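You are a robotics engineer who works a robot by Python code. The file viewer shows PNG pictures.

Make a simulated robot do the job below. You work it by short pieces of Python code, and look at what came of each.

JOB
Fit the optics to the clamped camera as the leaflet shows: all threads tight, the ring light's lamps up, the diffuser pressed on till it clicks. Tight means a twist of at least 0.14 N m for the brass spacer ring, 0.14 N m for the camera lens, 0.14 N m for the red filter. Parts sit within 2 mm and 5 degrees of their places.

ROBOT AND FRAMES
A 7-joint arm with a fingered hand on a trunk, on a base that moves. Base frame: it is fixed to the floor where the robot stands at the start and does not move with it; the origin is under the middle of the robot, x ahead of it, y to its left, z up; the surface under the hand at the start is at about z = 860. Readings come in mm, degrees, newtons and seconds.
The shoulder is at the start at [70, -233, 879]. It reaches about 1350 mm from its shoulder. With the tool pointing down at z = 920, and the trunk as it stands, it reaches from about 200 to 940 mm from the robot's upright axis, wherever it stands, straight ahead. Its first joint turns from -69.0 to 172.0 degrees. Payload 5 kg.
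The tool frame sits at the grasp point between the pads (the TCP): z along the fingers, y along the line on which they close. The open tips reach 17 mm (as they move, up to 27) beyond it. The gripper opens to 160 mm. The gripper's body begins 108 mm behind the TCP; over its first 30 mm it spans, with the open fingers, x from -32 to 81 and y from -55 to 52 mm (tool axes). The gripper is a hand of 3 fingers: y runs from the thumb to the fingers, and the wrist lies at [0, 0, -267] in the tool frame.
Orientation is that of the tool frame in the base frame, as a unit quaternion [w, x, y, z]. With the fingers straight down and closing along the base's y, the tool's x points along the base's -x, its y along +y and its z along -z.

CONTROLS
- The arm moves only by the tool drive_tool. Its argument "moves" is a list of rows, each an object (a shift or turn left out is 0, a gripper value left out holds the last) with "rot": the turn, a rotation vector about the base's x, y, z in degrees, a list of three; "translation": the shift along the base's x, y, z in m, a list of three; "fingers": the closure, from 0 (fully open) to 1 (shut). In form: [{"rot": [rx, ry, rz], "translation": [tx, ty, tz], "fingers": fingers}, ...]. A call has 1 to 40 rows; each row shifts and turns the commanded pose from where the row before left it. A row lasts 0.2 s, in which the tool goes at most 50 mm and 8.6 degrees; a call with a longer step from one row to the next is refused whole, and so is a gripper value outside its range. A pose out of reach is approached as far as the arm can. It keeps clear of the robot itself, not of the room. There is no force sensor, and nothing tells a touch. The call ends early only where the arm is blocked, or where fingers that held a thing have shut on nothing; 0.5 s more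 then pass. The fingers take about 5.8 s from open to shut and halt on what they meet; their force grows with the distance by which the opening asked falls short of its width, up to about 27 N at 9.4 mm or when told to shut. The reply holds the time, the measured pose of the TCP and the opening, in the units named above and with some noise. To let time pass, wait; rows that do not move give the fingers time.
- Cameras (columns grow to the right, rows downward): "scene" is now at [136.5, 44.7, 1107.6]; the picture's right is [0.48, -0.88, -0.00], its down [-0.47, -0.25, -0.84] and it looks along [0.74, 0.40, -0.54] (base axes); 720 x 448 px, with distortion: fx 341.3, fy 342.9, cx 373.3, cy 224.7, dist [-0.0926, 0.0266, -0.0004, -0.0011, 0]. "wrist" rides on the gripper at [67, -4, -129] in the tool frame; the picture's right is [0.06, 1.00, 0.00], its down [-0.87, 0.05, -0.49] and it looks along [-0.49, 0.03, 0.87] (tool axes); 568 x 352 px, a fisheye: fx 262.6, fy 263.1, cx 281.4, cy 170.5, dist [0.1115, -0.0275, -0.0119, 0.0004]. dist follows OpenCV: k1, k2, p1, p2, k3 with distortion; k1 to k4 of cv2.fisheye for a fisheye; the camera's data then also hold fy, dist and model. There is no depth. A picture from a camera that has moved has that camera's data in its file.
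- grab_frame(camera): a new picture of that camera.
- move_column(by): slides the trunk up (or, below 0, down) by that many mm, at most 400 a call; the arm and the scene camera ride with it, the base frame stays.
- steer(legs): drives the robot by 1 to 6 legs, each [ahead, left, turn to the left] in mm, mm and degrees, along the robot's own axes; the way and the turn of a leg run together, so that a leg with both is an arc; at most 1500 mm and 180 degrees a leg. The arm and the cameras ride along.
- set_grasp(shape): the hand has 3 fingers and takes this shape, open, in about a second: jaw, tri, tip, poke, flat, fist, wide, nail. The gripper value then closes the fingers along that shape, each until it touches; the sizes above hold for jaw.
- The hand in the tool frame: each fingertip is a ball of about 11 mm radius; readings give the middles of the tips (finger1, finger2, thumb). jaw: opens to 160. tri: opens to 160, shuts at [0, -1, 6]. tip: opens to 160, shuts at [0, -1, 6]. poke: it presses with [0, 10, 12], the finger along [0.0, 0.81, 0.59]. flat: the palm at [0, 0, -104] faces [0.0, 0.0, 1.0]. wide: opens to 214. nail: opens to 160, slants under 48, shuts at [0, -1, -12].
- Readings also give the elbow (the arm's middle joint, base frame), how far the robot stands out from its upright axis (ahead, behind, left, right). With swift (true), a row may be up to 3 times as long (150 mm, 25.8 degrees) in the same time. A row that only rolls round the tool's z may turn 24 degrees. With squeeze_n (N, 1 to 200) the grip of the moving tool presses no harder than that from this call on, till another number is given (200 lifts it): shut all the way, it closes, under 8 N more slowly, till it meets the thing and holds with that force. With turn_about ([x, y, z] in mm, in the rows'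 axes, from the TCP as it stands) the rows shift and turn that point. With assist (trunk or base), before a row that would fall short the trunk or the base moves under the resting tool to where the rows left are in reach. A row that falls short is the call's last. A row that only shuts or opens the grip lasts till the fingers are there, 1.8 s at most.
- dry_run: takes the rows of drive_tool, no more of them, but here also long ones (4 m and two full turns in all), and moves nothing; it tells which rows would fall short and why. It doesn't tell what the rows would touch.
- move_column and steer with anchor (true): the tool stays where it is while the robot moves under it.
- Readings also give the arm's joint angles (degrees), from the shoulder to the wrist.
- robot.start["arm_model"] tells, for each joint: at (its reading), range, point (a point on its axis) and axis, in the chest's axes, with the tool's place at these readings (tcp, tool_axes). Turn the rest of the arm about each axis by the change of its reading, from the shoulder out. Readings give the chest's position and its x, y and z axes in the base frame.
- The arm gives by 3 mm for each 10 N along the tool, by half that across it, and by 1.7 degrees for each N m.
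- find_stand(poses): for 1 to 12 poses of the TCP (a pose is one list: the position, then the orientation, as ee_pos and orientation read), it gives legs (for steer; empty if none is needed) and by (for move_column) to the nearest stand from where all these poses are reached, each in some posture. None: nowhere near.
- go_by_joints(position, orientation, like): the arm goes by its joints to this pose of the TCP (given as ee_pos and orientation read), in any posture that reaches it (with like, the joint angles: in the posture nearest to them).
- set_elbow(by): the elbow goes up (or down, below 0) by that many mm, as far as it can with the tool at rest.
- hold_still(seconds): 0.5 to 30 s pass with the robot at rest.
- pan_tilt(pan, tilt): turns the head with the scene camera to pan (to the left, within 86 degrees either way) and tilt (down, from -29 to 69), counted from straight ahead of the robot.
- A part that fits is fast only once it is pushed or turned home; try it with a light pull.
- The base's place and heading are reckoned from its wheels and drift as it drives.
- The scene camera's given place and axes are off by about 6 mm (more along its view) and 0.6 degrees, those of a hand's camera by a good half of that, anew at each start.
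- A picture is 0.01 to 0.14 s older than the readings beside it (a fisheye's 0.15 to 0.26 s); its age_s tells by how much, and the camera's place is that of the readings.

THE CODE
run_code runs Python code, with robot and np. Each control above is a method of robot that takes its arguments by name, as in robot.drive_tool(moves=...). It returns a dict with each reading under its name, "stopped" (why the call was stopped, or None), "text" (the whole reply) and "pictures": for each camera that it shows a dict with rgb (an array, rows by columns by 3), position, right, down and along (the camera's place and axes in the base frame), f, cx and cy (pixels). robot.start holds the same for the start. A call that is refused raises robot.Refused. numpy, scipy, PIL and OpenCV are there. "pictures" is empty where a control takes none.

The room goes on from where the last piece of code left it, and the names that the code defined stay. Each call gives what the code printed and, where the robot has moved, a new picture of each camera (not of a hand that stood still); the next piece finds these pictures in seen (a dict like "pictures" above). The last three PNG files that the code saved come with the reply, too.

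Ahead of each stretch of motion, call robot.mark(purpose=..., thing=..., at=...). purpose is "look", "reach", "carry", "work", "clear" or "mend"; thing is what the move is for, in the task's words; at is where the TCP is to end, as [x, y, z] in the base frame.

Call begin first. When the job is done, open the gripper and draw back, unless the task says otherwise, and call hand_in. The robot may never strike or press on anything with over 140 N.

Request:
begin()

```text
The code runs in /workdir/runs/start0.
time_s: 0.0
ee_pos: [644.0, 196.0, 1119.4]
orientation: [-0.001, 0.0, 1.0, 0.0]
gripper_width: 159.9
shape: jaw
fingertips: [[15.8, 90.2, 6.7], [-15.4, 89.7, 6.7], [0.4, -91.9, 5.1]]
joint angles: [158.4, -12.8, -129.6, 67.5, -83.8, 81.0, 57.4]
elbow: [293.7, -81.4, 1374.1]
trunk travel left (down, up): [-269.0, 671.0]
robot x, y, heading: [-0.6, 1.8, -0.1]
stands out: [702.0, 280.0, 313.0, 316.0]
chest position: [3.0, -0.2, 877.4]
chest axes: [[1.0, 0.0, -0.0033], [0.0, 1.0, 0.0004], [0.0033, -0.0004, 1.0]]
head pan, tilt: [28.6, 32.2]
at 0 s; pictures: scene, wrist
```

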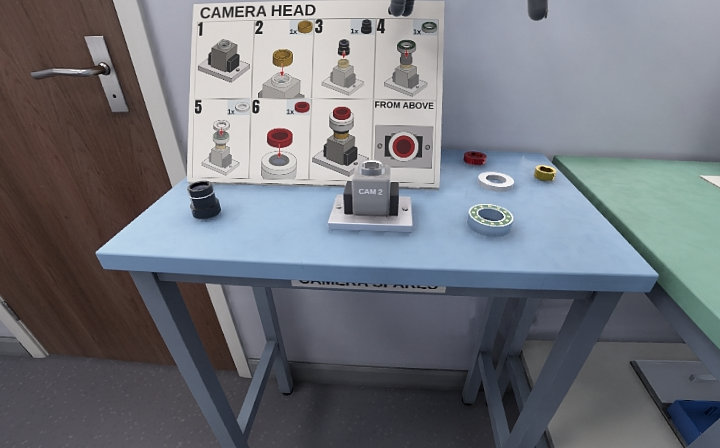

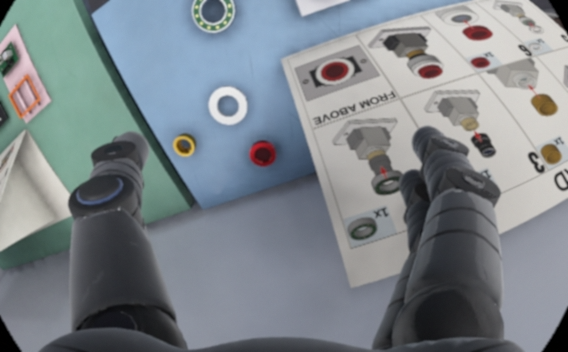

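```python
import numpy as np, cv2, json
from PIL import Image
s=robot.start
print(s.keys())
for k,v in s.items():
    if k not in('pictures','text'): print(k,v)
for c,p in s['pictures'].items():
    print(c,{k:(v if k!='rgb' else v.shape) for k,v in p.items()})
def crop(p,x0,y0,x1,y1,z,name):
    im=Image.fromarray(p['rgb'] if isinstance(p,dict) else p).crop((x0,y0,x1,y1)).resize((int((x1-x0)*z),int((y1-y0)*z)),Image.LANCZOS); im.save(name)
P=s['pictures']
crop(P['scene'],180,0,460,195,5,'a.png')
crop(P['scene'],320,130,580,250,6,'b.png')
crop(P['wrist'],130,0,568,290,3.5,'c.png')
```

```text
dict_keys(['stopped', 'text', 'time_s', 'ee_pos', 'orientation', 'gripper_width', 'shape', 'fingertips', 'joint angles', 'elbow', 'trunk travel left (down, up)', 'robot x, y, heading', 'stands out', 'chest position', 'chest axes', 'head pan, tilt', 'pictures', 'arm_model'])
stopped None
time_s 0.0
ee_pos [644.0, 196.0, 1119.4]
orientation [-0.001, 0.0, 1.0, 0.0]
gripper_width 159.9
shape jaw
fingertips [[15.8, 90.2, 6.7], [-15.4, 89.7, 6.7], [0.4, -91.9, 5.1]]
joint angles [158.4, -12.8, -129.6, 67.5, -83.8, 81.0, 57.4]
elbow [293.7, -81.4, 1374.1]
trunk travel left (down, up) [-269.0, 671.0]
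robot x, y, heading [-0.6, 1.8, -0.1]
stands out [702.0, 280.0, 313.0, 316.0]
chest position [3.0, -0.2, 877.4]
chest axes [[1.0, 0.0, -0.0033], [0.0, 1.0, 0.0004], [0.0033, -0.0004, 1.0]]
head pan, tilt [28.6, 32.2]
arm_model {'at': [158.36, -12.79, -129.58, 67.46, -83.75, 81.02, 57.35], 'range': [[-66.0, 170.0], [-23.0, 147.0], [-147.0, 147.0], [2.0, 144.0], [-84.0, 84.0], [-115.0, 115.0], [-172.0, 172.0]], 'point': [[67.1, -144.9, 0.8], [67.1, -232.8, 0.9], [127.2, -195.5, 153.7], [287.4, -80.0, 495.7], [558.1, 247.3, 526.9], [636.5, 197.1, 512.7], [636.8, 197.0, 457.7]], 'axis': [[0.0, -1.0, 0.0004], [0.9307, -0.0002, -0.3658], [0.3567, 0.2217, 0.9075], [-0.7689, 0.6215, 0.1504], [0.126, -0.0832, 0.9885], [0.5394, 0.842, 0.0021], [0.0055, -0.001, -1.0]], 'slides': [False, False, False, False, False, False, False], 'tcp': [638.0, 196.8, 246.0], 'tool_axes': [[-1.0, -0.0001, -0.0055], [-0.0001, 1.0, -0.001], [0.0055, -0.001, -1.0]]}
scene {'position': array([ 136.5,   44.7, 1107.6]), 'right': array([ 0.4784, -0.8782, -0.0019]), 'down': array([-0.4711, -0.2548, -0.8445]), 'along': array([ 0.7411,  0.4049, -0.5356]), 'f': 341.3, 'cx': 373.3, 'cy': 224.7, 'fy': 342.9, 'dist': array([-0.0926,  0.0266, -0.0004, -0.0011,  0.    ]), 'model': 'radial', 'age_s': 0.047, 'rgb': (448, 720, 3)}
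wrist {'position': array([ 577.2,  191.5, 1249.8]), 'right': array([-0.0635,  0.998 , -0.0017]), 'down': array([0.8694, 0.0562, 0.491 ]), 'along': array([ 0.49  ,  0.0297, -0.8712]), 'f': 262.6, 'cx': 281.4, 'cy': 170.5, 'fy': 263.1, 'dist': array([ 0.1115, -0.0275, -0.0119,  0.0004]), 'model': 'fisheye', 'age_s': 0.189, 'rgb': (352, 568, 3)}
at 0 s; pictures: a.png, b.png, c.png
```

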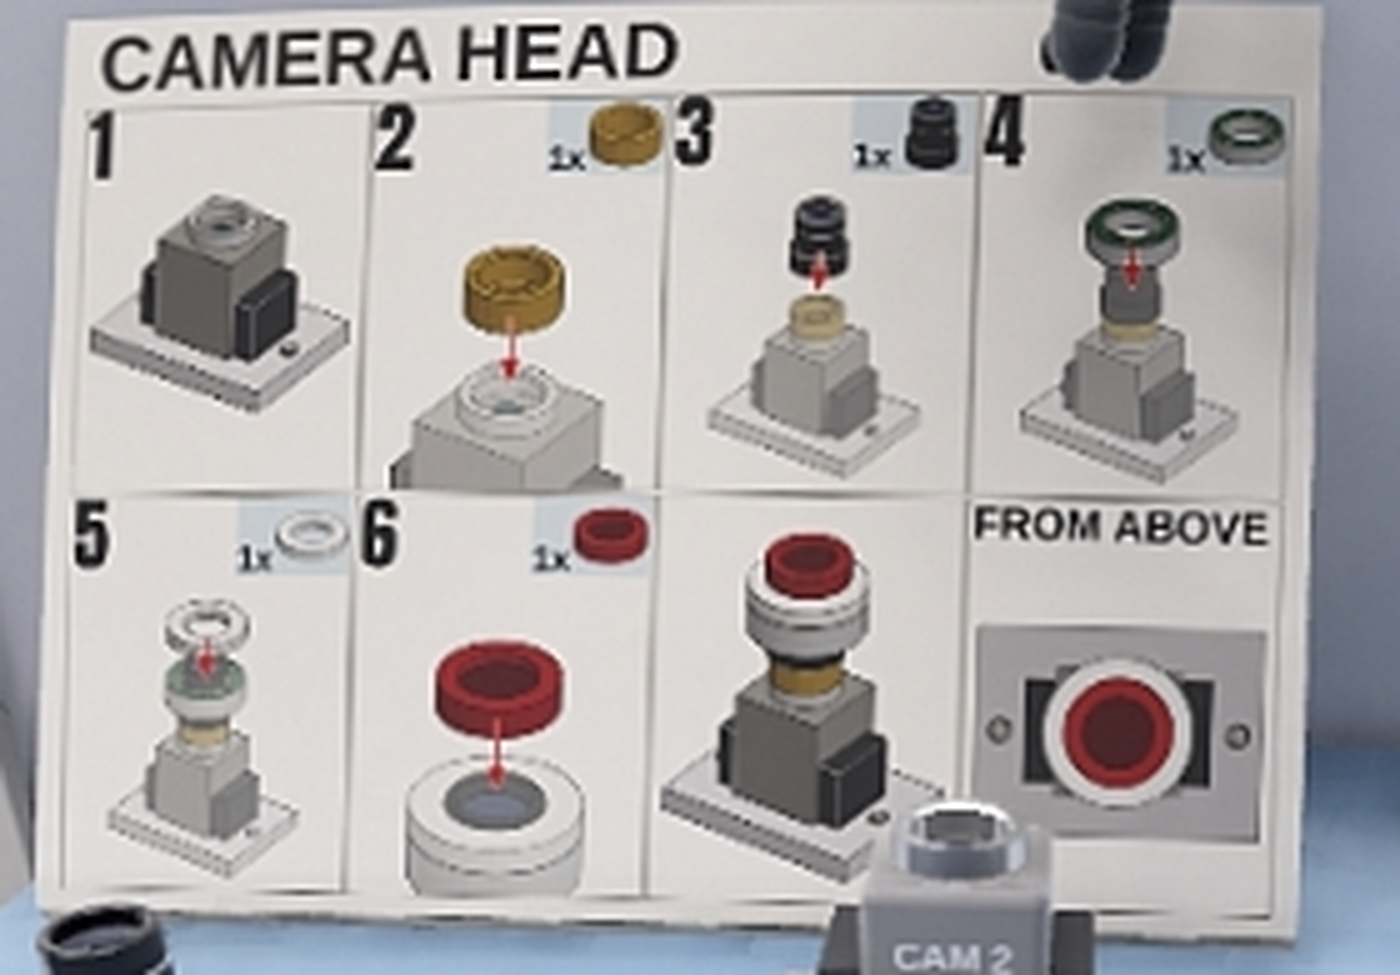

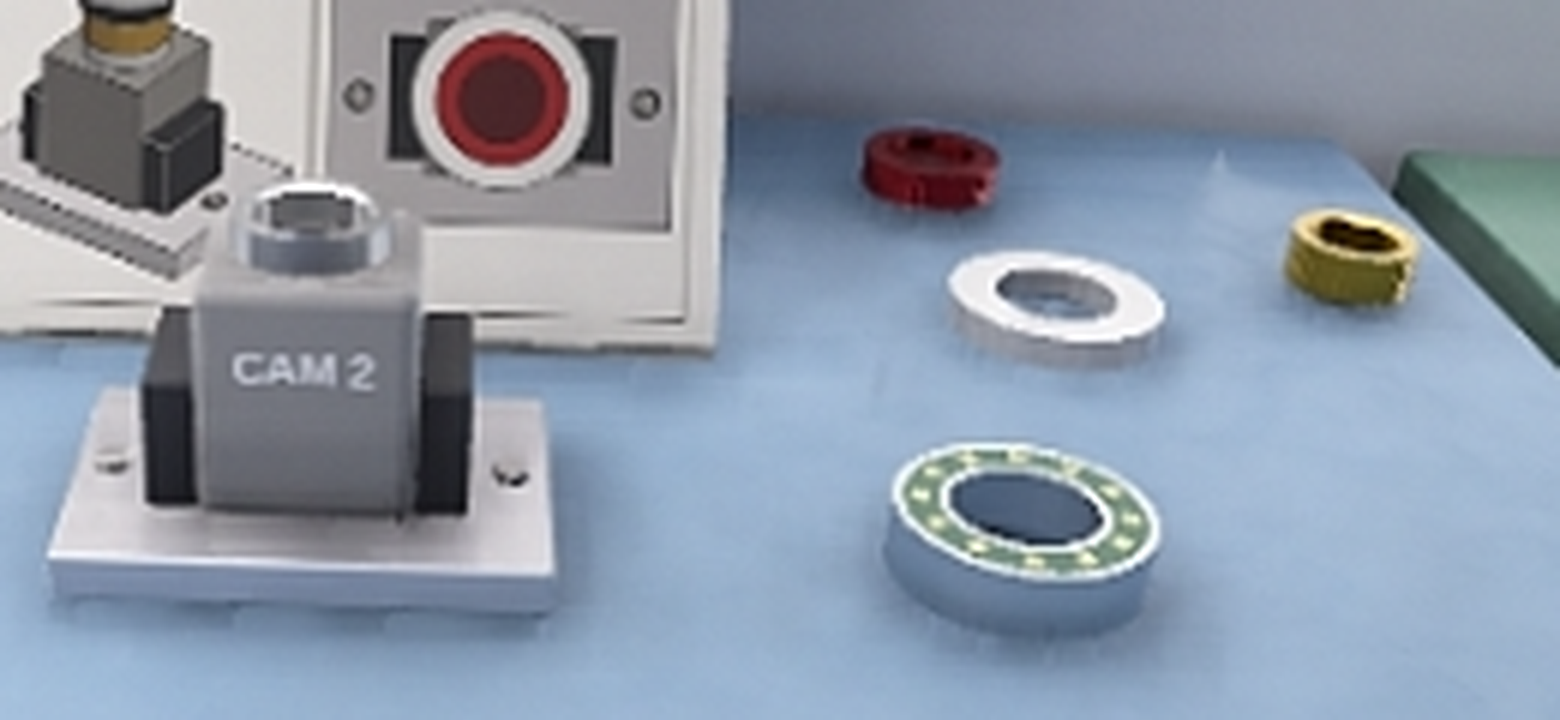

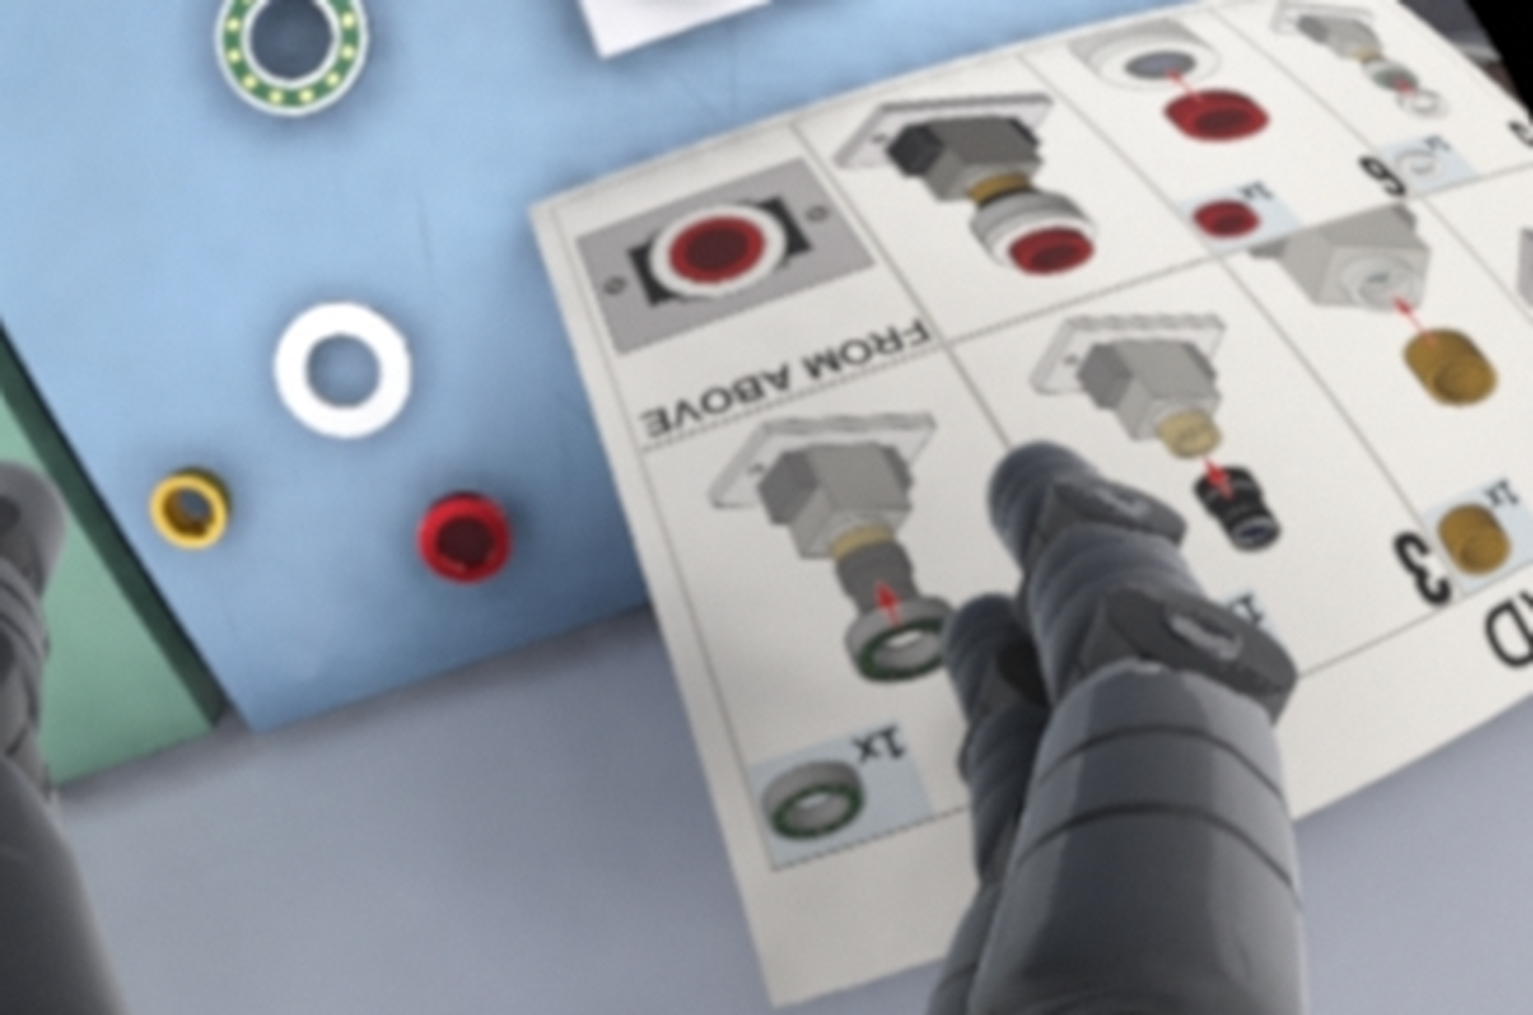

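```python
from scipy.spatial.transform import Rotation as Rot
from scipy.optimize import least_squares
np.set_printoptions(precision=2,suppress=True,linewidth=160)
def camR(p):
    R=np.stack([p['right'],p['down'],p['along']],1); U,_,Vt=np.linalg.svd(R); return U@Vt
def proj(p,X):
    X=np.atleast_2d(np.array(X,float)); c=(X-p['position'])@camR(p)
    d=p['dist']
    if p['model']=='fisheye':
        r=np.hypot(c[:,0],c[:,1]); th=np.arctan2(r,c[:,2]); td=th*(1+d[0]*th**2+d[1]*th**4+d[2]*th**6+d[3]*th**8)
        x=c[:,0]/np.maximum(r,1e-9)*td; y=c[:,1]/np.maximum(r,1e-9)*td
    else:
        a=c[:,0]/c[:,2]; b=c[:,1]/c[:,2]; r2=a*a+b*b; k=1+d[0]*r2+d[1]*r2**2+d[4]*r2**3
        x=a*k+2*d[2]*a*b+d[3]*(r2+2*a*a); y=b*k+d[2]*(r2+2*b*b)+2*d[3]*a*b
    return np.stack([x*p['f']+p['cx'],y*p['fy']+p['cy']],1)
def ray(p,uv):
    uv=np.atleast_2d(np.array(uv,float)); K=np.array([[p['f'],0,p['cx']],[0,p['fy'],p['cy']],[0,0,1]])
    if p['model']=='fisheye':
        x=(uv[:,0]-p['cx'])/p['f']; y=(uv[:,1]-p['cy'])/p['fy']; td=np.hypot(x,y); th=td.copy(); d=p['dist']
        for i in range(30):
            th=th-(th*(1+d[0]*th**2+d[1]*th**4+d[2]*th**6+d[3]*th**8)-td)/(1+3*d[0]*th**2+5*d[1]*th**4+7*d[2]*th**6+9*d[3]*th**8)
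        v=np.stack([np.sin(th)*x/np.maximum(td,1e-9),np.sin(th)*y/np.maximum(td,1e-9),np.cos(th)],1)
    else:
        n=cv2.undistortPointsIter(uv.reshape(-1,1,2),K,np.array(p['dist']),None,None,(3,100,1e-9)).reshape(-1,2)
        v=np.c_[n,np.ones(len(n))]; v/=np.linalg.norm(v,axis=1)[:,None]
    return v@camR(p).T
def onz(p,uv,z):
    v=ray(p,uv); t=(z-p['position'][2])/v[:,2]; return p['position']+v*t[:,None]
def tri(obs):
    A=np.zeros((3,3));b=np.zeros(3)
    for p,uv in obs:
        v=ray(p,uv)[0]; M=np.eye(3)-np.outer(v,v); A+=M; b+=M@p['position']
    X=np.linalg.solve(A,b); return X,[proj(p,X)[0]-uv for p,uv in obs]
def avg(cam,n=8):
    ps=[robot.grab_frame(camera=cam) for i in range(n)]
    q=dict(ps[-1]['pictures'][cam])
    q['img']=np.mean([r['pictures'][cam]['rgb'].astype(float) for r in ps],0)
    q['rgb']=np.clip(q['img']+.5,0,255).astype(np.uint8)
    for k in('position','right','down','along'): q[k]=np.mean([r['pictures'][cam][k] for r in ps],0)
    q['raw']=[{k:v for k,v in r.items() if k!='pictures'} for r in ps]
    return q
r=robot.grab_frame(camera='scene'); print(r['text'], r.keys())
S0=avg('scene',10); W0=avg('wrist',10)
print(S0['raw'][-1]['text'], S0['position'],W0['position'])
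crop(S0,170,165,240,230,14,'a.png')
crop(S0,450,135,570,245,10,'b.png')
crop(S0,320,145,420,240,11,'c.png')
```

```text
taken dict_keys(['stopped', 'text', 'taken', 'pictures'])
taken [ 136.5   44.7 1107.6] [ 577.2  191.5 1249.8]
at 0 s; pictures: a.png, b.png, c.png
```

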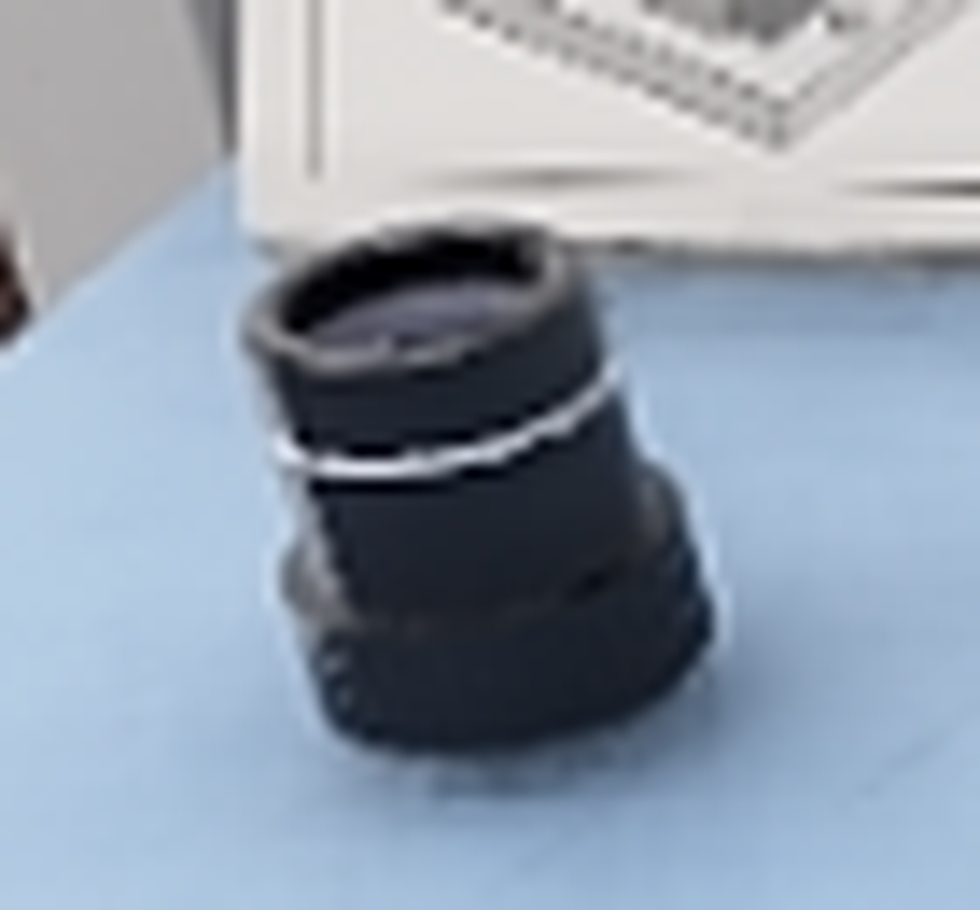

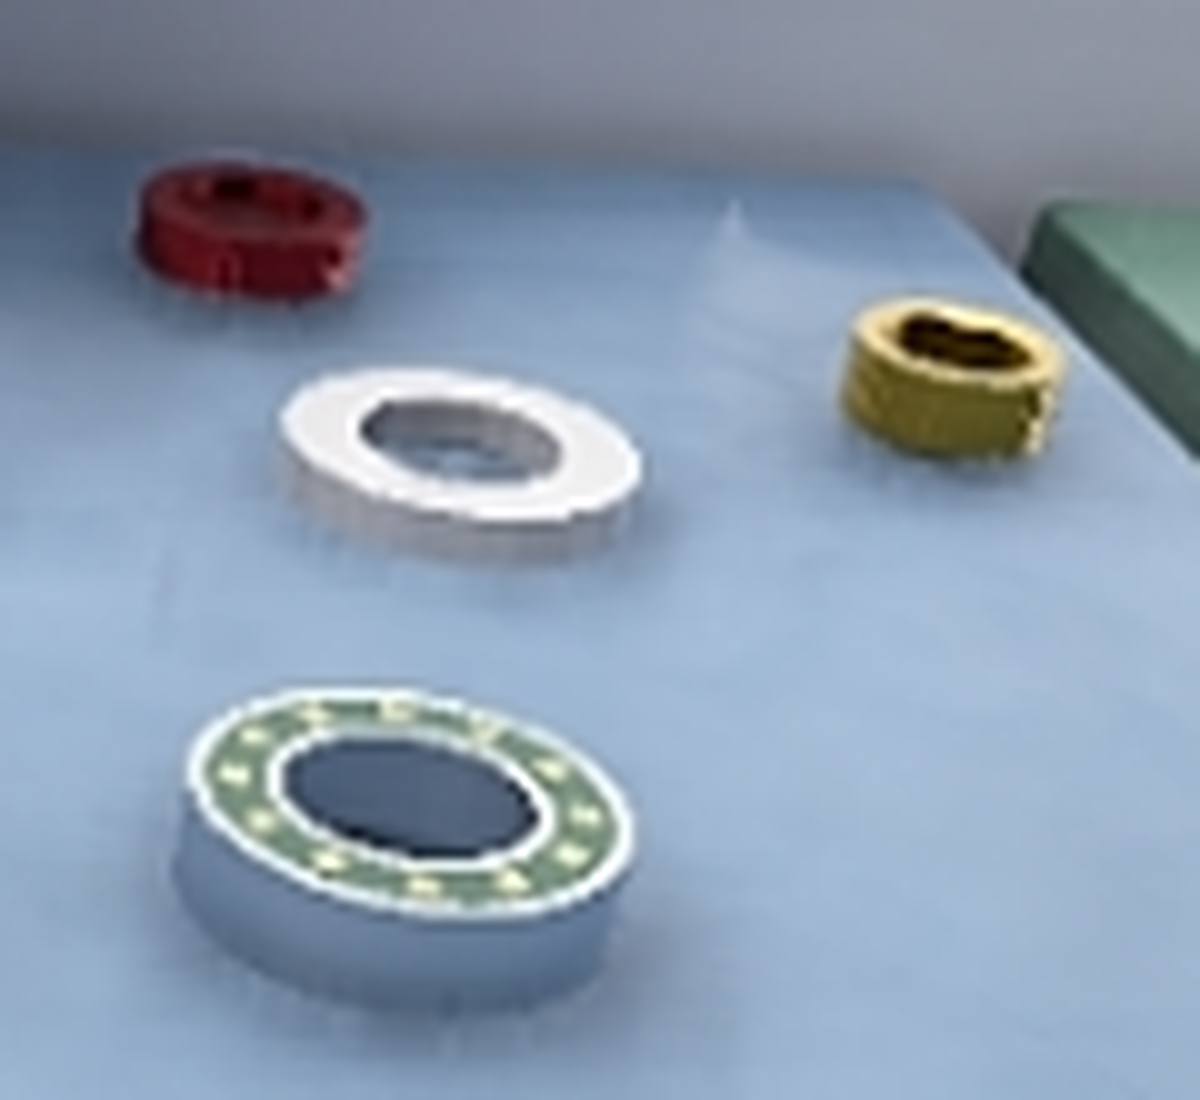

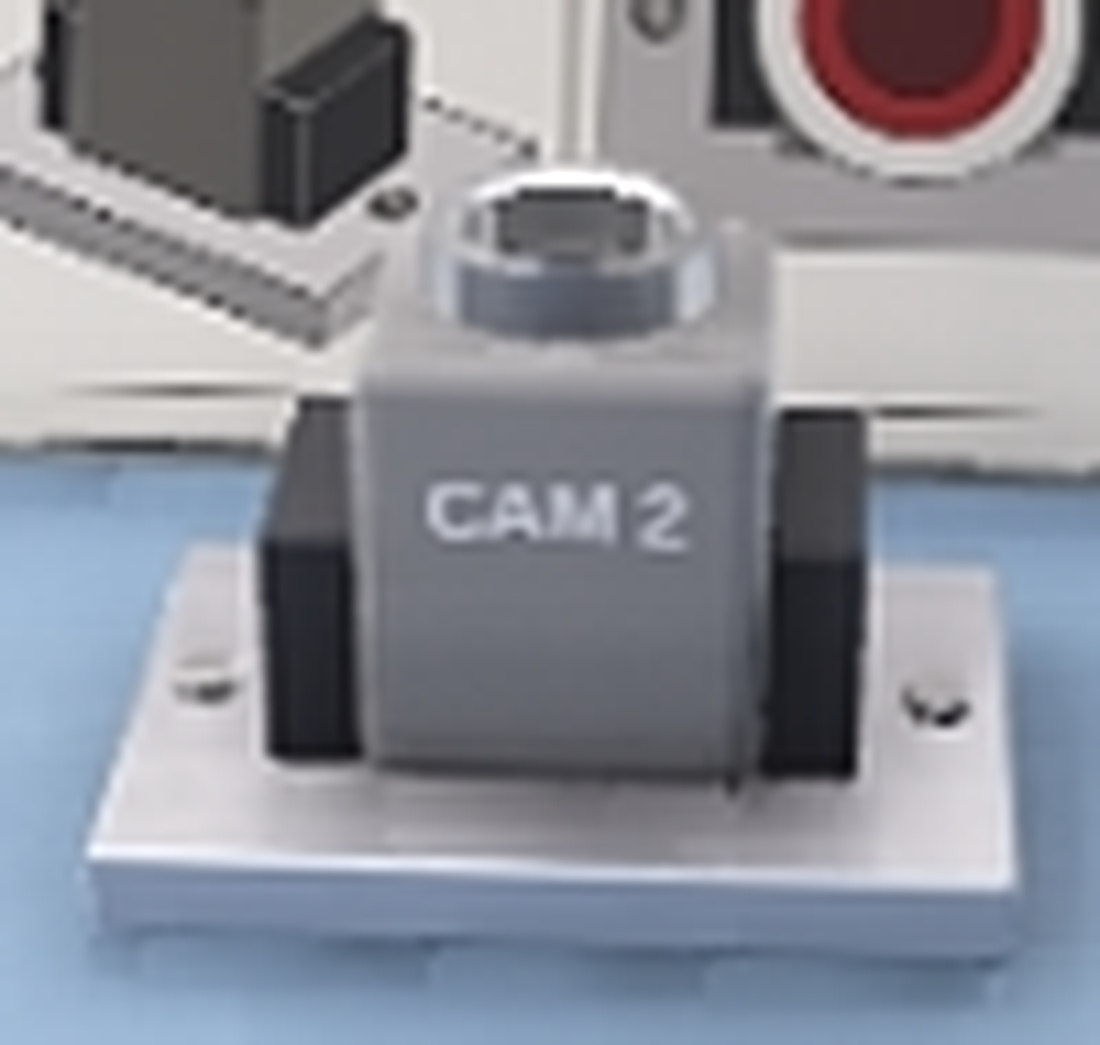

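```python
pairs={'spacer':((545.5,168.7),(183.8,145.5)),'red':((474.7,154.5),(262.4,153.8)),'diff':((495.5,178.5),(227.5,105.2)),'ring':((490.5,214.3),(212.9,10)),'plate':((410.1,196.1),(301.8,15.8)),'boardBR':((439,187.5),(281,59)),'boardTR':((444,1),(351,287))}
for k,(a,b) in pairs.items():
    X,e=tri([(S0,np.array(a)),(W0,np.array(b))]); print(k,X,e)
def cp(x0,y0,z,X,Y): return (x0+X/z-.5,y0+Y/z-.5)
for n,uv,z in [('plateFL',cp(320,145,11,88,855),870),('plateFR',cp(320,145,11,1015,888),870),('plateBR',cp(320,145,11,997,568),870),('plateBL',cp(320,145,11,190,545),870),('lens',cp(170,165,14,520,660),865),('tableFL',(96,252),860),('tableFR',(660,277),860),('tableBR',(542,153),860),('boardBL',(187,182),860),('boardBR',(439,187.5),860)]:
    print(n,onz(S0,uv,z))
for z in (925,930,935,940,945): print(z,onz(S0,[cp(320,145,11,570,220),cp(320,145,11,435,220),cp(320,145,11,705,220)],z).ravel())
crop(W0,160,0,300,180,6,'a.png')
crop(W0,330,0,568,200,5,'b.png')
```

```text
spacer [751.55  43.01 878.65] [array([-1.85,  0.46]), array([-1.85,  0.52])]
red [759.08 169.89 878.1 ] [array([-1.45,  0.1 ]), array([-1.64,  0.42])]
diff [685.52 114.9  870.7 ] [array([-1.63,  0.18]), array([-1.72,  0.43])]
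ring [551.81  95.92 876.66] [array([-2.21,  0.13]), array([-2.12,  0.49])]
plate [554.98 213.97 873.39] [array([-1.67, -0.25]), array([-1.83,  0.48])]
boardBR [615.34 189.89 866.91] [array([-1.83, -0.12]), array([-2.02,  0.5 ])]
boardTR [ 746.5   252.11 1127.68] [array([-2.5 , -0.21]), array([-5.11,  0.77])]
plateFL [[441.88 280.27 870.  ]]
plateFR [[487.91 179.78 870.  ]]
plateBR [[561.41 213.8  870.  ]]
plateBL [[514.78 314.35 870.  ]]
lens [[388.36 456.63 865.  ]]
tableFL [[255.86 509.25 860.  ]]
tableFR [[ 537.49 -110.39  860.  ]]
tableBR [[892.97  54.   860.  ]]
boardBL [[445.99 584.11 860.  ]]
boardBR [[630.13 191.25 860.  ]]
925 [524.07 259.34 925.   516.01 274.33 925.   532.17 244.38 925.  ]
930 [513.46 253.46 930.   505.62 268.04 930.   521.34 238.91 930.  ]
935 [502.84 247.59 935.   495.23 261.76 935.   510.5  233.44 935.  ]
940 [492.23 241.71 940.   484.83 255.47 940.   499.67 227.97 940.  ]
945 [481.62 235.83 945.   474.44 249.18 945.   488.83 222.51 945.  ]
at 0 s; pictures: a.png, b.png
```

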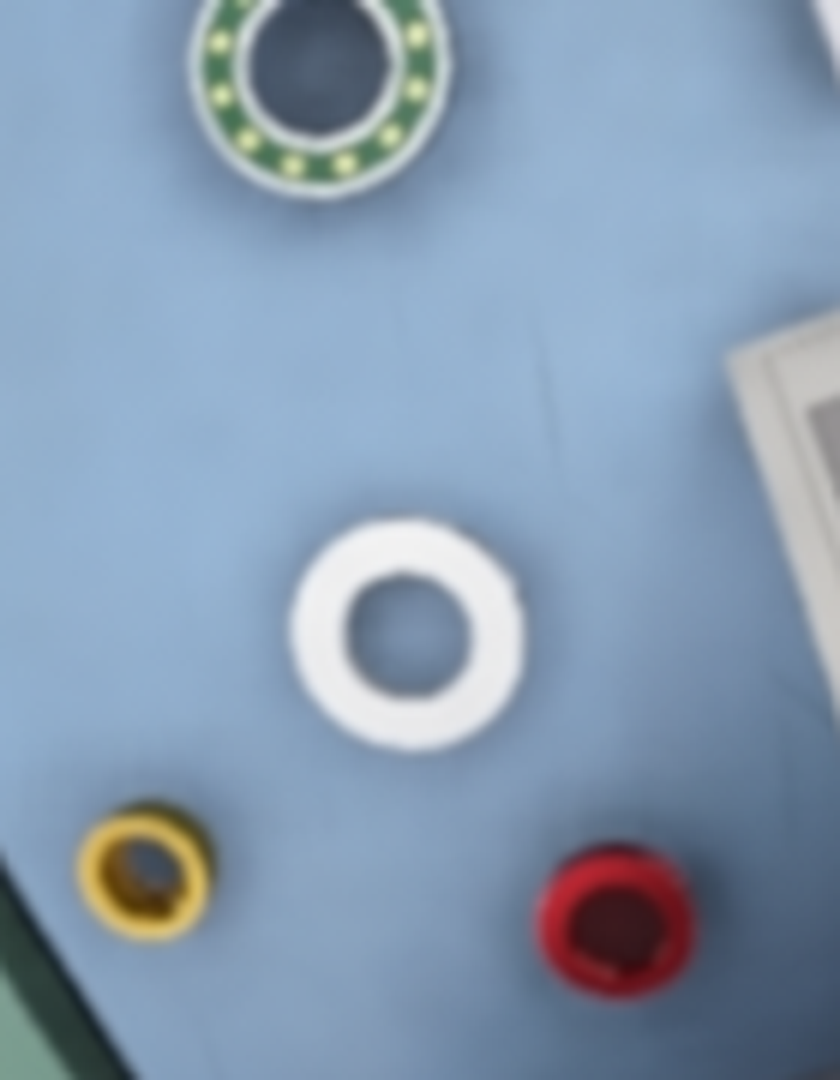

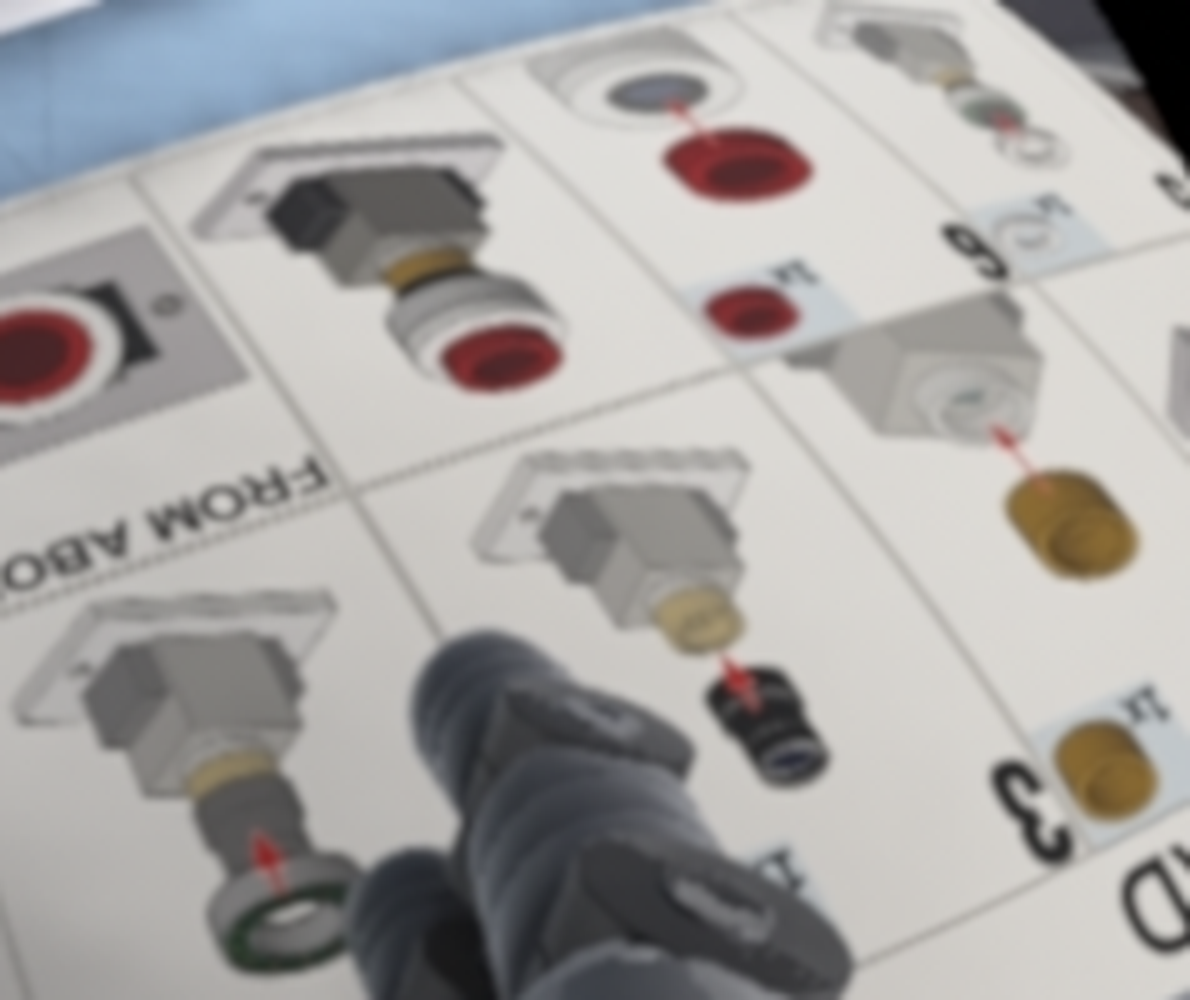

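```python
AM=robot.start['arm_model']
def q2R(q): return Rot.from_quat([q[1],q[2],q[3],q[0]]).as_matrix()
def R2q(R):
    q=Rot.from_matrix(R).as_quat(); return [q[3],q[0],q[1],q[2]]
R0=np.diag([-1.,1,-1])
def Rz(a): return Rot.from_euler('z',a,degrees=True).as_matrix()
def fk(j,rd=None):
    T=np.eye(4); pts=[]
    for i in range(7):
        p=np.array(AM['point'][i]); a=np.array(AM['axis'][i]); a=a/np.linalg.norm(a)
        pts.append(T[:3,:3]@p+T[:3,3])
        R=Rot.from_rotvec(a*np.radians(j[i]-AM['at'][i])).as_matrix()
        M=np.eye(4); M[:3,:3]=R; M[:3,3]=p-R@p; T=T@M
    pts.append(T[:3,:3]@np.array(AM['tcp'])+T[:3,3]); pts=np.array(pts)
    Rt=T[:3,:3]@np.array(AM['tool_axes']).T
    if rd is None: rd=robot.start
    C=np.array(rd['chest axes']).T
    return pts@C.T+np.array(rd['chest position']),C@Rt
print(fk(s['joint angles']))
p0=np.array(s['ee_pos'])
def dr(wps,p=None,y=0):
    rows=[];p=p0 if p is None else p
    for w in wps:
        rows.append({'translation':list((np.array(w[:3])-p)/1000),'rot':[0,0,w[3]-y]}); p=np.array(w[:3],float); y=w[3]
    r=robot.dry_run(moves=rows); return r
r=dr([(750,43,980,0),(750,43,885,0),(750,43,1000,0),(500,246,1000,120),(500,246,960,170),(500,246,960,20),(500,246,960,-100)])
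print(r)
r=dr([(500,246,1050,0),(388,457,1000,0),(388,457,890,0),(388,457,1050,0),(500,246,1050,0),(552,96,1050,0),(552,96,885,0),(552,96,1000,0),(759,170,1000,25),(759,170,880,25)])
print(r)
```

```text
(array([[  70.1 , -145.1 ,  877.92],
       [  70.1 , -233.  ,  877.99],
       [ 130.6 , -195.73, 1030.64],
       [ 291.69,  -80.31, 1372.25],
       [ 562.53,  246.96, 1402.51],
       [ 640.84,  196.67, 1388.1 ],
       [ 640.99,  196.53, 1333.1 ],
       [ 641.61,  196.18, 1121.39]]), array([[-1.,  0.,  0.],
       [ 0.,  1., -0.],
       [-0., -0., -1.]]))
{'stopped': None, 'text': 'would fall short: row 7 (row 7: joint 5, 7 at its end (1 is at the shoulder); short by 1.0 mm and 27.0 degrees; another posture of the arm reaches the last pose; with assist the robot looks for a place from which the rows are in reach)\nfingertips at the last pose, as now bent (base frame): [[591.0, 245.0, 954.0], [586.0, 216.0, 954.0], [409.0, 262.0, 956.0]]', 'would fall short': 'row 7 (row 7: joint 5, 7 at its end (1 is at the shoulder); short by 1.0 mm and 27.0 degrees; another posture of the arm reaches the last pose; with assist the robot looks for a place from which the rows are in reach)', 'fingertips at the last pose, as now bent (base frame)': [[591.0, 245.0, 954.0], [586.0, 216.0, 954.0], [409.0, 262.0, 956.0]], 'pictures': {}}
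{'stopped': None, 'text': "would fall short: row 2, 3, 4, 5 (row 2: the arm would meet the robot's body; short by 62.0 mm and 0.0 degrees; another posture of the arm reaches the last pose; with assist the robot looks for a place from which the rows are in reach)\nfingertips at the last pose, as now bent (base frame): [[707.0, 246.0, 874.0], [735.0, 258.0, 874.0], [798.0, 87.0, 876.0]]", 'would fall short': "row 2, 3, 4, 5 (row 2: the arm would meet the robot's body; short by 62.0 mm and 0.0 degrees; another posture of the arm reaches the last pose; with assist the robot looks for a place from which the rows are in reach)", 'fingertips at the last pose, as now bent (base frame)': [[707.0, 246.0, 874.0], [735.0, 258.0, 874.0], [798.0, 87.0, 876.0]], 'pictures': {}}
at 0 s; pictures: scene, wrist
```

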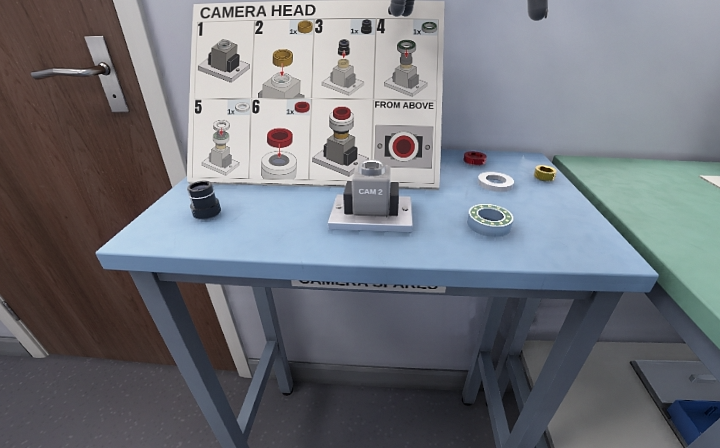

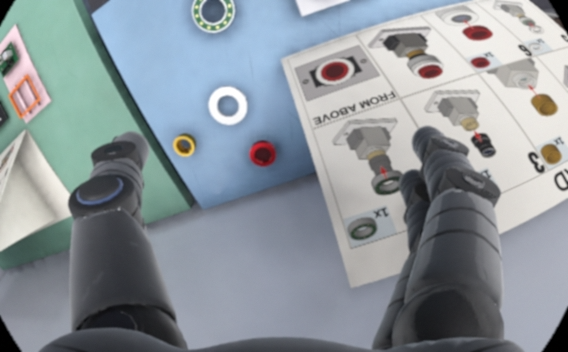

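```python
def pose(p,y): return list(map(float,p))+[float(v) for v in R2q(Rz(y)@R0)]
ps=[pose((750,43,885),25),pose((759,170,880),25),pose((500,246,960),25),pose((500,246,1060),25),pose((388,457,890),25),pose((388,457,1020),25),pose((552,96,885),25)]
print(robot.find_stand(poses=ps)['text'])
lo,hi=np.array(AM['range']).T
def ik(p,y,j0,base=(0,0,0),dz=0,w=0.02):
    rd={'chest axes':Rz(base[2]).T,'chest position':[base[0]+3,base[1],877.4+dz]}
    Rt=Rz(y)@R0
    def f(j):
        pts,R=fk(j,rd); return np.r_[pts[-1]-p,Rot.from_matrix(R@Rt.T).as_rotvec()*500,w*(j-j0)*np.array([1,1,1,1,1,1,0.01])]
    r=least_squares(f,np.clip(j0,lo+.1,hi-.1),bounds=(lo,hi)); return r.x,np.linalg.norm(r.fun[:6]),fk(r.x,rd)[0]
j0=np.array(s['joint angles'])
for base in [(0,0,0),(0,0,25),(-50,110,0),(-40,90,15),(-40,90,25)]:
    print(base)
    for p in [(750,43,885),(759,170,880),(500,246,960),(500,246,1060),(388,457,890),(388,457,1020),(552,96,885)]:
        j,e,pts=ik(np.array(p),25,j0,base); print('  ',p,j.round(0),round(e,1),pts[3].round(0),pts[4].round(0))
print(onz(S0,[(553,157),(660,275),(719,335)],860))
print(onz(S0,[(286,390),(468,402),(40,357),(500,440)],0))
```

```text
legs: [[0.0, 75.0, 0.0]]
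by: 0.0
(0, 0, 0)
   (750, 43, 885) [ 142.    8. -126.   91.  -62.   51.   54.] 0.0 [ 433. -278. 1306.] [ 678.   57. 1211.]
   (759, 170, 880) [ 139.   -3. -124.   80.  -63.   54.   57.] 0.0 [ 454. -168. 1285.] [ 684.  181. 1202.]
   (500, 246, 960) [ 150.   -1. -104.  100.  -61.   57.   83.] 0.0 [ 356. -191. 1361.] [ 425.  222. 1278.]
   (500, 246, 1060) [ 156.   -2. -105.   90.  -70.   67.   70.] 0.0 [ 301. -172. 1388.] [ 414.  238. 1364.]
   (388, 457, 890) [148. -21. -95.  87. -58.  54.  97.] 0.0 [ 341.    3. 1312.] [ 323.  416. 1212.]
   (388, 457, 1020) [157. -21. -96.  75. -68.  68.  83.] 0.0 [ 270.    7. 1347.] [ 305.  431. 1322.]
   (552, 96, 885) [ 148.   12. -113.  113.  -57.   48.   79.] 0.0 [ 378. -314. 1342.] [ 484.   79. 1215.]
(0, 0, 25)
   (750, 43, 885) [ 154.   31. -143.  106.  -66.   46.   60.] 0.0 [ 497. -323. 1309.] [ 682.   49. 1217.]
   (759, 170, 880) [ 146.   21. -137.   97.  -64.   48.   65.] 0.0 [ 527. -212. 1306.] [ 689.  170. 1210.]
   (500, 246, 960) [ 155.   18. -117.  112.  -62.   55.   93.] 0.0 [ 447. -208. 1363.] [ 432.  210. 1281.]
   (500, 246, 1060) [ 160.   15. -118.  102.  -71.   64.   81.] 0.0 [ 391. -201. 1392.] [ 418.  223. 1367.]
   (388, 457, 890) [ 145.   -2. -108.  100.  -58.   51.  108.] 0.0 [ 436.    9. 1331.] [ 335.  407. 1216.]
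   (388, 457, 1020) [ 153.   -4. -108.   89.  -67.   63.   95.] 0.0 [ 372.   -6. 1370.] [ 315.  415. 1329.]
   (552, 96, 885) [ 158.   32. -128.  125.  -61.   47.   87.] 0.0 [ 463. -340. 1327.] [ 488.   70. 1216.]
(-50, 110, 0)
   (750, 43, 885) [ 142.   13. -133.   88.  -64.   51.   43.] 0.0 [ 383. -219. 1298.] [ 682.   71. 1211.]
   (759, 170, 880) [ 138.    3. -129.   81.  -64.   53.   48.] 0.0 [ 411. -122. 1283.] [ 687.  192. 1203.]
   (500, 246, 960) [ 151.    8. -110.  105.  -61.   56.   75.] 0.0 [ 302. -167. 1363.] [ 423.  232. 1280.]
   (500, 246, 1060) [ 157.    6. -112.   95.  -70.   65.   62.] 0.0 [ 250. -142. 1391.] [ 414.  250. 1366.]
   (388, 457, 890) [147. -10. -99.  99. -57.  51.  95.] 0.0 [ 325.   10. 1332.] [ 324.  420. 1216.]
   (388, 457, 1020) [155. -10. -98.  88. -66.  64.  83.] 0.0 [ 258.   11. 1370.] [ 307.  431. 1328.]
   (552, 96, 885) [ 150.   19. -121.  114.  -59.   48.   67.] 0.0 [ 309. -277. 1336.] [ 483.   93. 1215.]
(-40, 90, 15)
   (750, 43, 885) [ 149.   26. -142.   99.  -66.   48.   48.] 0.0 [ 425. -263. 1305.] [ 683.   63. 1215.]
   (759, 170, 880) [ 143.   17. -136.   92.  -64.   49.   55.] 0.0 [ 459. -164. 1299.] [ 689.  183. 1208.]
   (500, 246, 960) [ 154.   18. -117.  112.  -62.   55.   82.] 0.0 [ 365. -191. 1363.] [ 426.  223. 1281.]
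   (500, 246, 1060) [ 160.   15. -119.  102.  -71.   64.   70.] 0.0 [ 311. -173. 1392.] [ 415.  239. 1367.]
   (388, 457, 890) [ 146.   -1. -105.  104.  -57.   50.  103.] 0.0 [ 387.    8. 1338.] [ 331.  413. 1217.]
   (388, 457, 1020) [ 154.   -1. -105.   93.  -66.   63.   90.] 0.0 [ 322.   -2. 1377.] [ 312.  421. 1330.]
   (552, 96, 885) [ 156.   30. -129.  122.  -61.   47.   74.] 0.0 [ 368. -309. 1327.] [ 484.   86. 1216.]
(-40, 90, 25)
   (750, 43, 885) [ 155.   37. -147.  104.  -72.   44.   48.] 0.0 [ 456. -289. 1286.] [ 687.   62. 1219.]
   (759, 170, 880) [ 149.   27. -143.   98.  -66.   47.   57.] 0.0 [ 483. -181. 1301.] [ 691.  180. 1211.]
   (500, 246, 960) [ 159.   26. -123.  117.  -64.   55.   85.] 0.0 [ 400. -199. 1356.] [ 428.  219. 1281.]
   (500, 246, 1060) [ 164.   22. -125.  107.  -73.   64.   72.] 0.0 [ 344. -184. 1387.] [ 416.  235. 1368.]
   (388, 457, 890) [ 147.    7. -110.  109.  -57.   49.  107.] 0.0 [ 423.   12. 1342.] [ 335.  409. 1218.]
   (388, 457, 1020) [ 154.    6. -110.   98.  -66.   62.   95.] 0.0 [ 361.   -5. 1380.] [ 316.  416. 1332.]
   (552, 96, 885) [ 163.   38. -136.  126.  -66.   47.   75.] 0.0 [ 401. -323. 1309.] [ 484.   84. 1216.]
[[ 880.27   31.2   860.  ]
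 [ 541.7  -110.99  860.  ]
 [ 464.36 -148.88  860.  ]]
[[ 580.7   636.19    0.  ]
 [ 839.78   63.62    0.  ]
 [ 188.47 1573.72    0.  ]
 [ 762.29  -62.2     0.  ]]
at 0 s; pictures: scene, wrist
```

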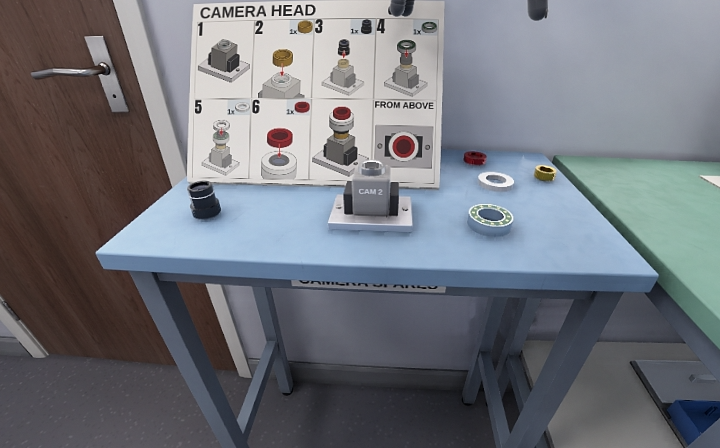

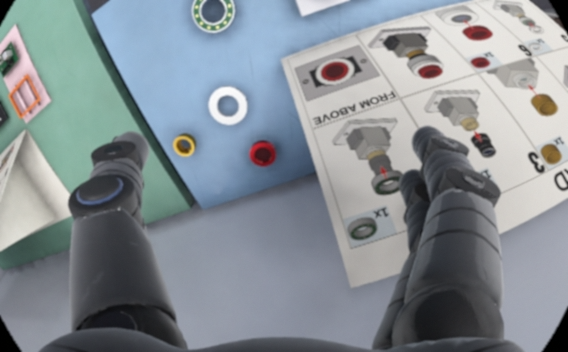

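```python
robot.mark(purpose='look',thing='floor left of the robot, before a side step',at=[644,196,1119])
r=robot.pan_tilt(pan=80,tilt=58); print(r['text'])
```

```text
time_s: 1.6
ee_pos: [643.9, 196.0, 1119.5]
orientation: [-0.001, 0.0, 1.0, 0.0]
gripper_width: 159.9
shape: jaw
fingertips: [[15.8, 90.2, 6.7], [-15.4, 89.7, 6.7], [0.4, -91.9, 5.1]]
joint angles: [158.4, -12.8, -129.7, 67.4, -83.7, 81.2, 57.3]
elbow: [292.8, -80.3, 1372.0]
trunk travel left (down, up): [-269.0, 671.0]
robot x, y, heading: [-0.6, 1.8, -0.1]
stands out: [702.0, 280.0, 313.0, 316.0]
chest position: [3.0, -0.2, 877.4]
chest axes: [[1.0, 0.0, -0.0033], [0.0, 1.0, 0.0004], [0.0033, -0.0004, 1.0]]
head pan, tilt: [79.9, 58.0]
at 2 s; pictures: scene, wrist
```

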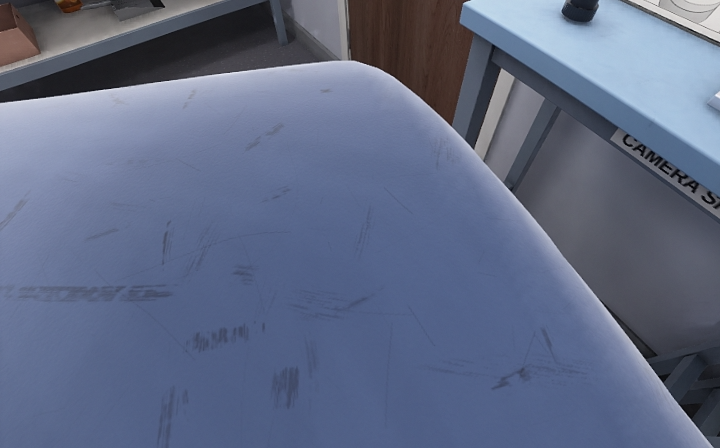

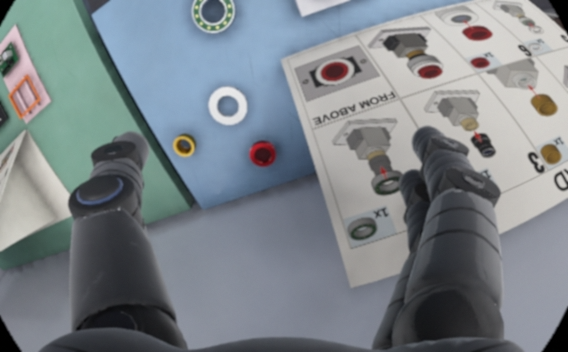

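```python
print(seen['wrist']['position'],seen['scene']['position'])
robot.mark(purpose='reach',thing='a stand from which all parts and the camera are in reach',at=[644,196,1119])
r=robot.pan_tilt(pan=15,tilt=22)
S0b=avg('scene',4)
r=robot.steer(legs=[[-55,130,0]],anchor=True); print(r['text']); last=r
```

```text
[ 577.2  191.5 1249.9] [  66.1   70.5 1069.8]
time_s: 6.7
ee_pos: [645.4, 194.0, 1117.0]
orientation: [-0.001, -0.001, 1.0, 0.001]
gripper_width: 160.0
shape: jaw
fingertips: [[14.6, 89.1, 6.3], [-14.6, 90.5, 6.0], [0.4, -91.9, 5.1]]
joint angles: [157.7, -5.0, -136.5, 71.9, -81.7, 78.1, 50.9]
elbow: [251.7, -29.1, 1384.6]
trunk travel left (down, up): [-269.0, 671.0]
robot x, y, heading: [-53.4, 130.0, 0.1]
stands out: [759.0, 280.0, 280.0, 309.0]
chest position: [-51.5, 127.0, 878.7]
chest axes: [[1.0, 0.0027, -0.0036], [-0.0027, 1.0, 0.0011], [0.0036, -0.0011, 1.0]]
head pan, tilt: [15.0, 21.9]
at 7 s; pictures: scene, wrist
```

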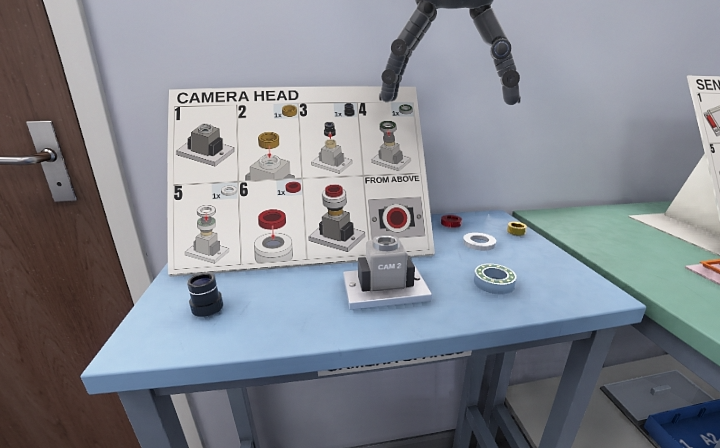

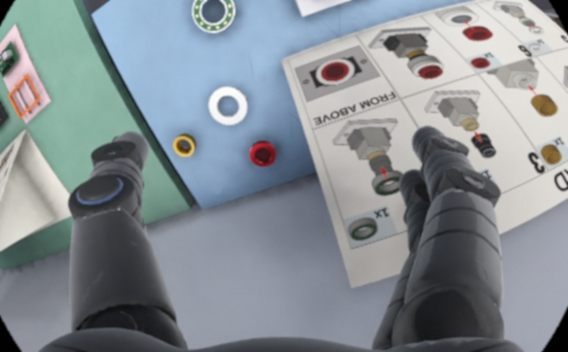

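```python
from scipy.interpolate import PchipInterpolator
LOG={}
def snap(name,n=6):
    LOG[name]={'w':avg('wrist',n),'s':avg('scene',n),'r':{k:v for k,v in last.items() if k!='pictures'},'cmd':cmd.copy()}
    w=LOG[name]['w']; R=q2R(last['orientation'])
    print(name,'cmd',cmd,'ee',last['ee_pos'],'cam in tool',R.T@(w['position']-last['ee_pos']))
    return LOG[name]
cmd=np.array([645.4,194.0,1117.0,0.0])
def brief(r):
    R=q2R(r['orientation'])@R0.T; e=Rot.from_matrix(R).as_euler('zyx',degrees=True)
    print('t',r['time_s'],'stopped',r['stopped'],'ee',r['ee_pos'],'yaw,ry,rx',e,'w',r['gripper_width'],'tips',r['fingertips'],'j',r['joint angles'],'chest',r['chest position'])
def path_rows(wps,v=35,w=8,width=None,start=None):
    P=np.array([cmd if start is None else start]+[list(x) for x in wps],float)
    d=np.maximum(np.linalg.norm(np.diff(P[:,:3],axis=0),axis=1)/v,np.abs(np.diff(P[:,3]))/w); u=np.r_[0,np.cumsum(np.maximum(d,1e-3))]
    uu=np.linspace(0,u[-1],600); Q=PchipInterpolator(u,P)(uu)
    dd=np.maximum(np.linalg.norm(np.diff(Q[:,:3],axis=0),axis=1)/v,np.abs(np.diff(Q[:,3]))/w); L=np.r_[0,np.cumsum(dd+1e-12)]
    n=1
    while True:
        prof=np.minimum(1,np.minimum(np.arange(n)+1,np.arange(n)[::-1]+1)/2.5)
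        if prof.sum()>=L[-1]: break
        n+=1
    sN=np.r_[0,np.cumsum(prof)]/prof.sum()*L[-1]
    X=np.stack([np.interp(sN,L,Q[:,i]) for i in range(4)],1); D=np.diff(X,axis=0)
    rows=[{'translation':[float(a)/1000 for a in x[:3]],'rot':[0,0,float(x[3])]} for x in D]
    if width is not None: rows[0]['fingers']=float(np.clip(1-width/160,0,1))
    return rows,X
def go(wps,v=35,w=8,width=None,**kw):
    global cmd,last
    rows,X=path_rows(wps,v,w,width)
    for i in range(0,len(rows),40):
        last=robot.drive_tool(moves=rows[i:i+40],**kw)
        if last['stopped']: print('STOPPED',last['text']); break
    cmd=X[-1].copy(); brief(last); return last
snap('start')
print(dr([(715,60,1100,15),(750,43,885,25),(750,43,1000,25),(500,246,1050,25),(388,457,1000,25),(388,457,890,25),(388,457,1030,25),(500,246,1050,25),(552,96,1050,25),(552,96,885,25),(552,96,1000,25),(759,170,1000,25),(759,170,880,25)],p=cmd[:3])['text'])
robot.mark(purpose='reach',thing='brass spacer ring',at=[750,43,885])
go([(700,75,1105,12),(738,48,1020,22)],v=25,width=70); snap('sp1');
```

```text
start cmd [ 645.4  194.  1117.     0. ] ee [645.4, 194.0, 1117.0] cam in tool [  68.07   -3.7  -131.57]
every row is in reach
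fingertips at the last pose, as now bent (base frame): [[706.0, 247.0, 877.0], [733.0, 259.0, 877.0], [797.0, 88.0, 878.0]]
t 10.1 stopped None ee [737.0, 50.0, 1025.9] yaw,ry,rx [22.01  0.29  0.29] w 69.5 tips [[15.8, 44.3, 6.2], [-15.0, 45.0, 5.8], [0.2, -46.7, 3.8]] j [151.1, 6.1, -141.0, 78.2, -70.5, 66.5, 32.8] chest [-49.7, 125.8, 877.0]
sp1 cmd [ 738.   48. 1020.   22.] ee [737.0, 50.0, 1025.9] cam in tool [  68.     -2.1  -129.63]
at 10 s; pictures: scene, wrist
```

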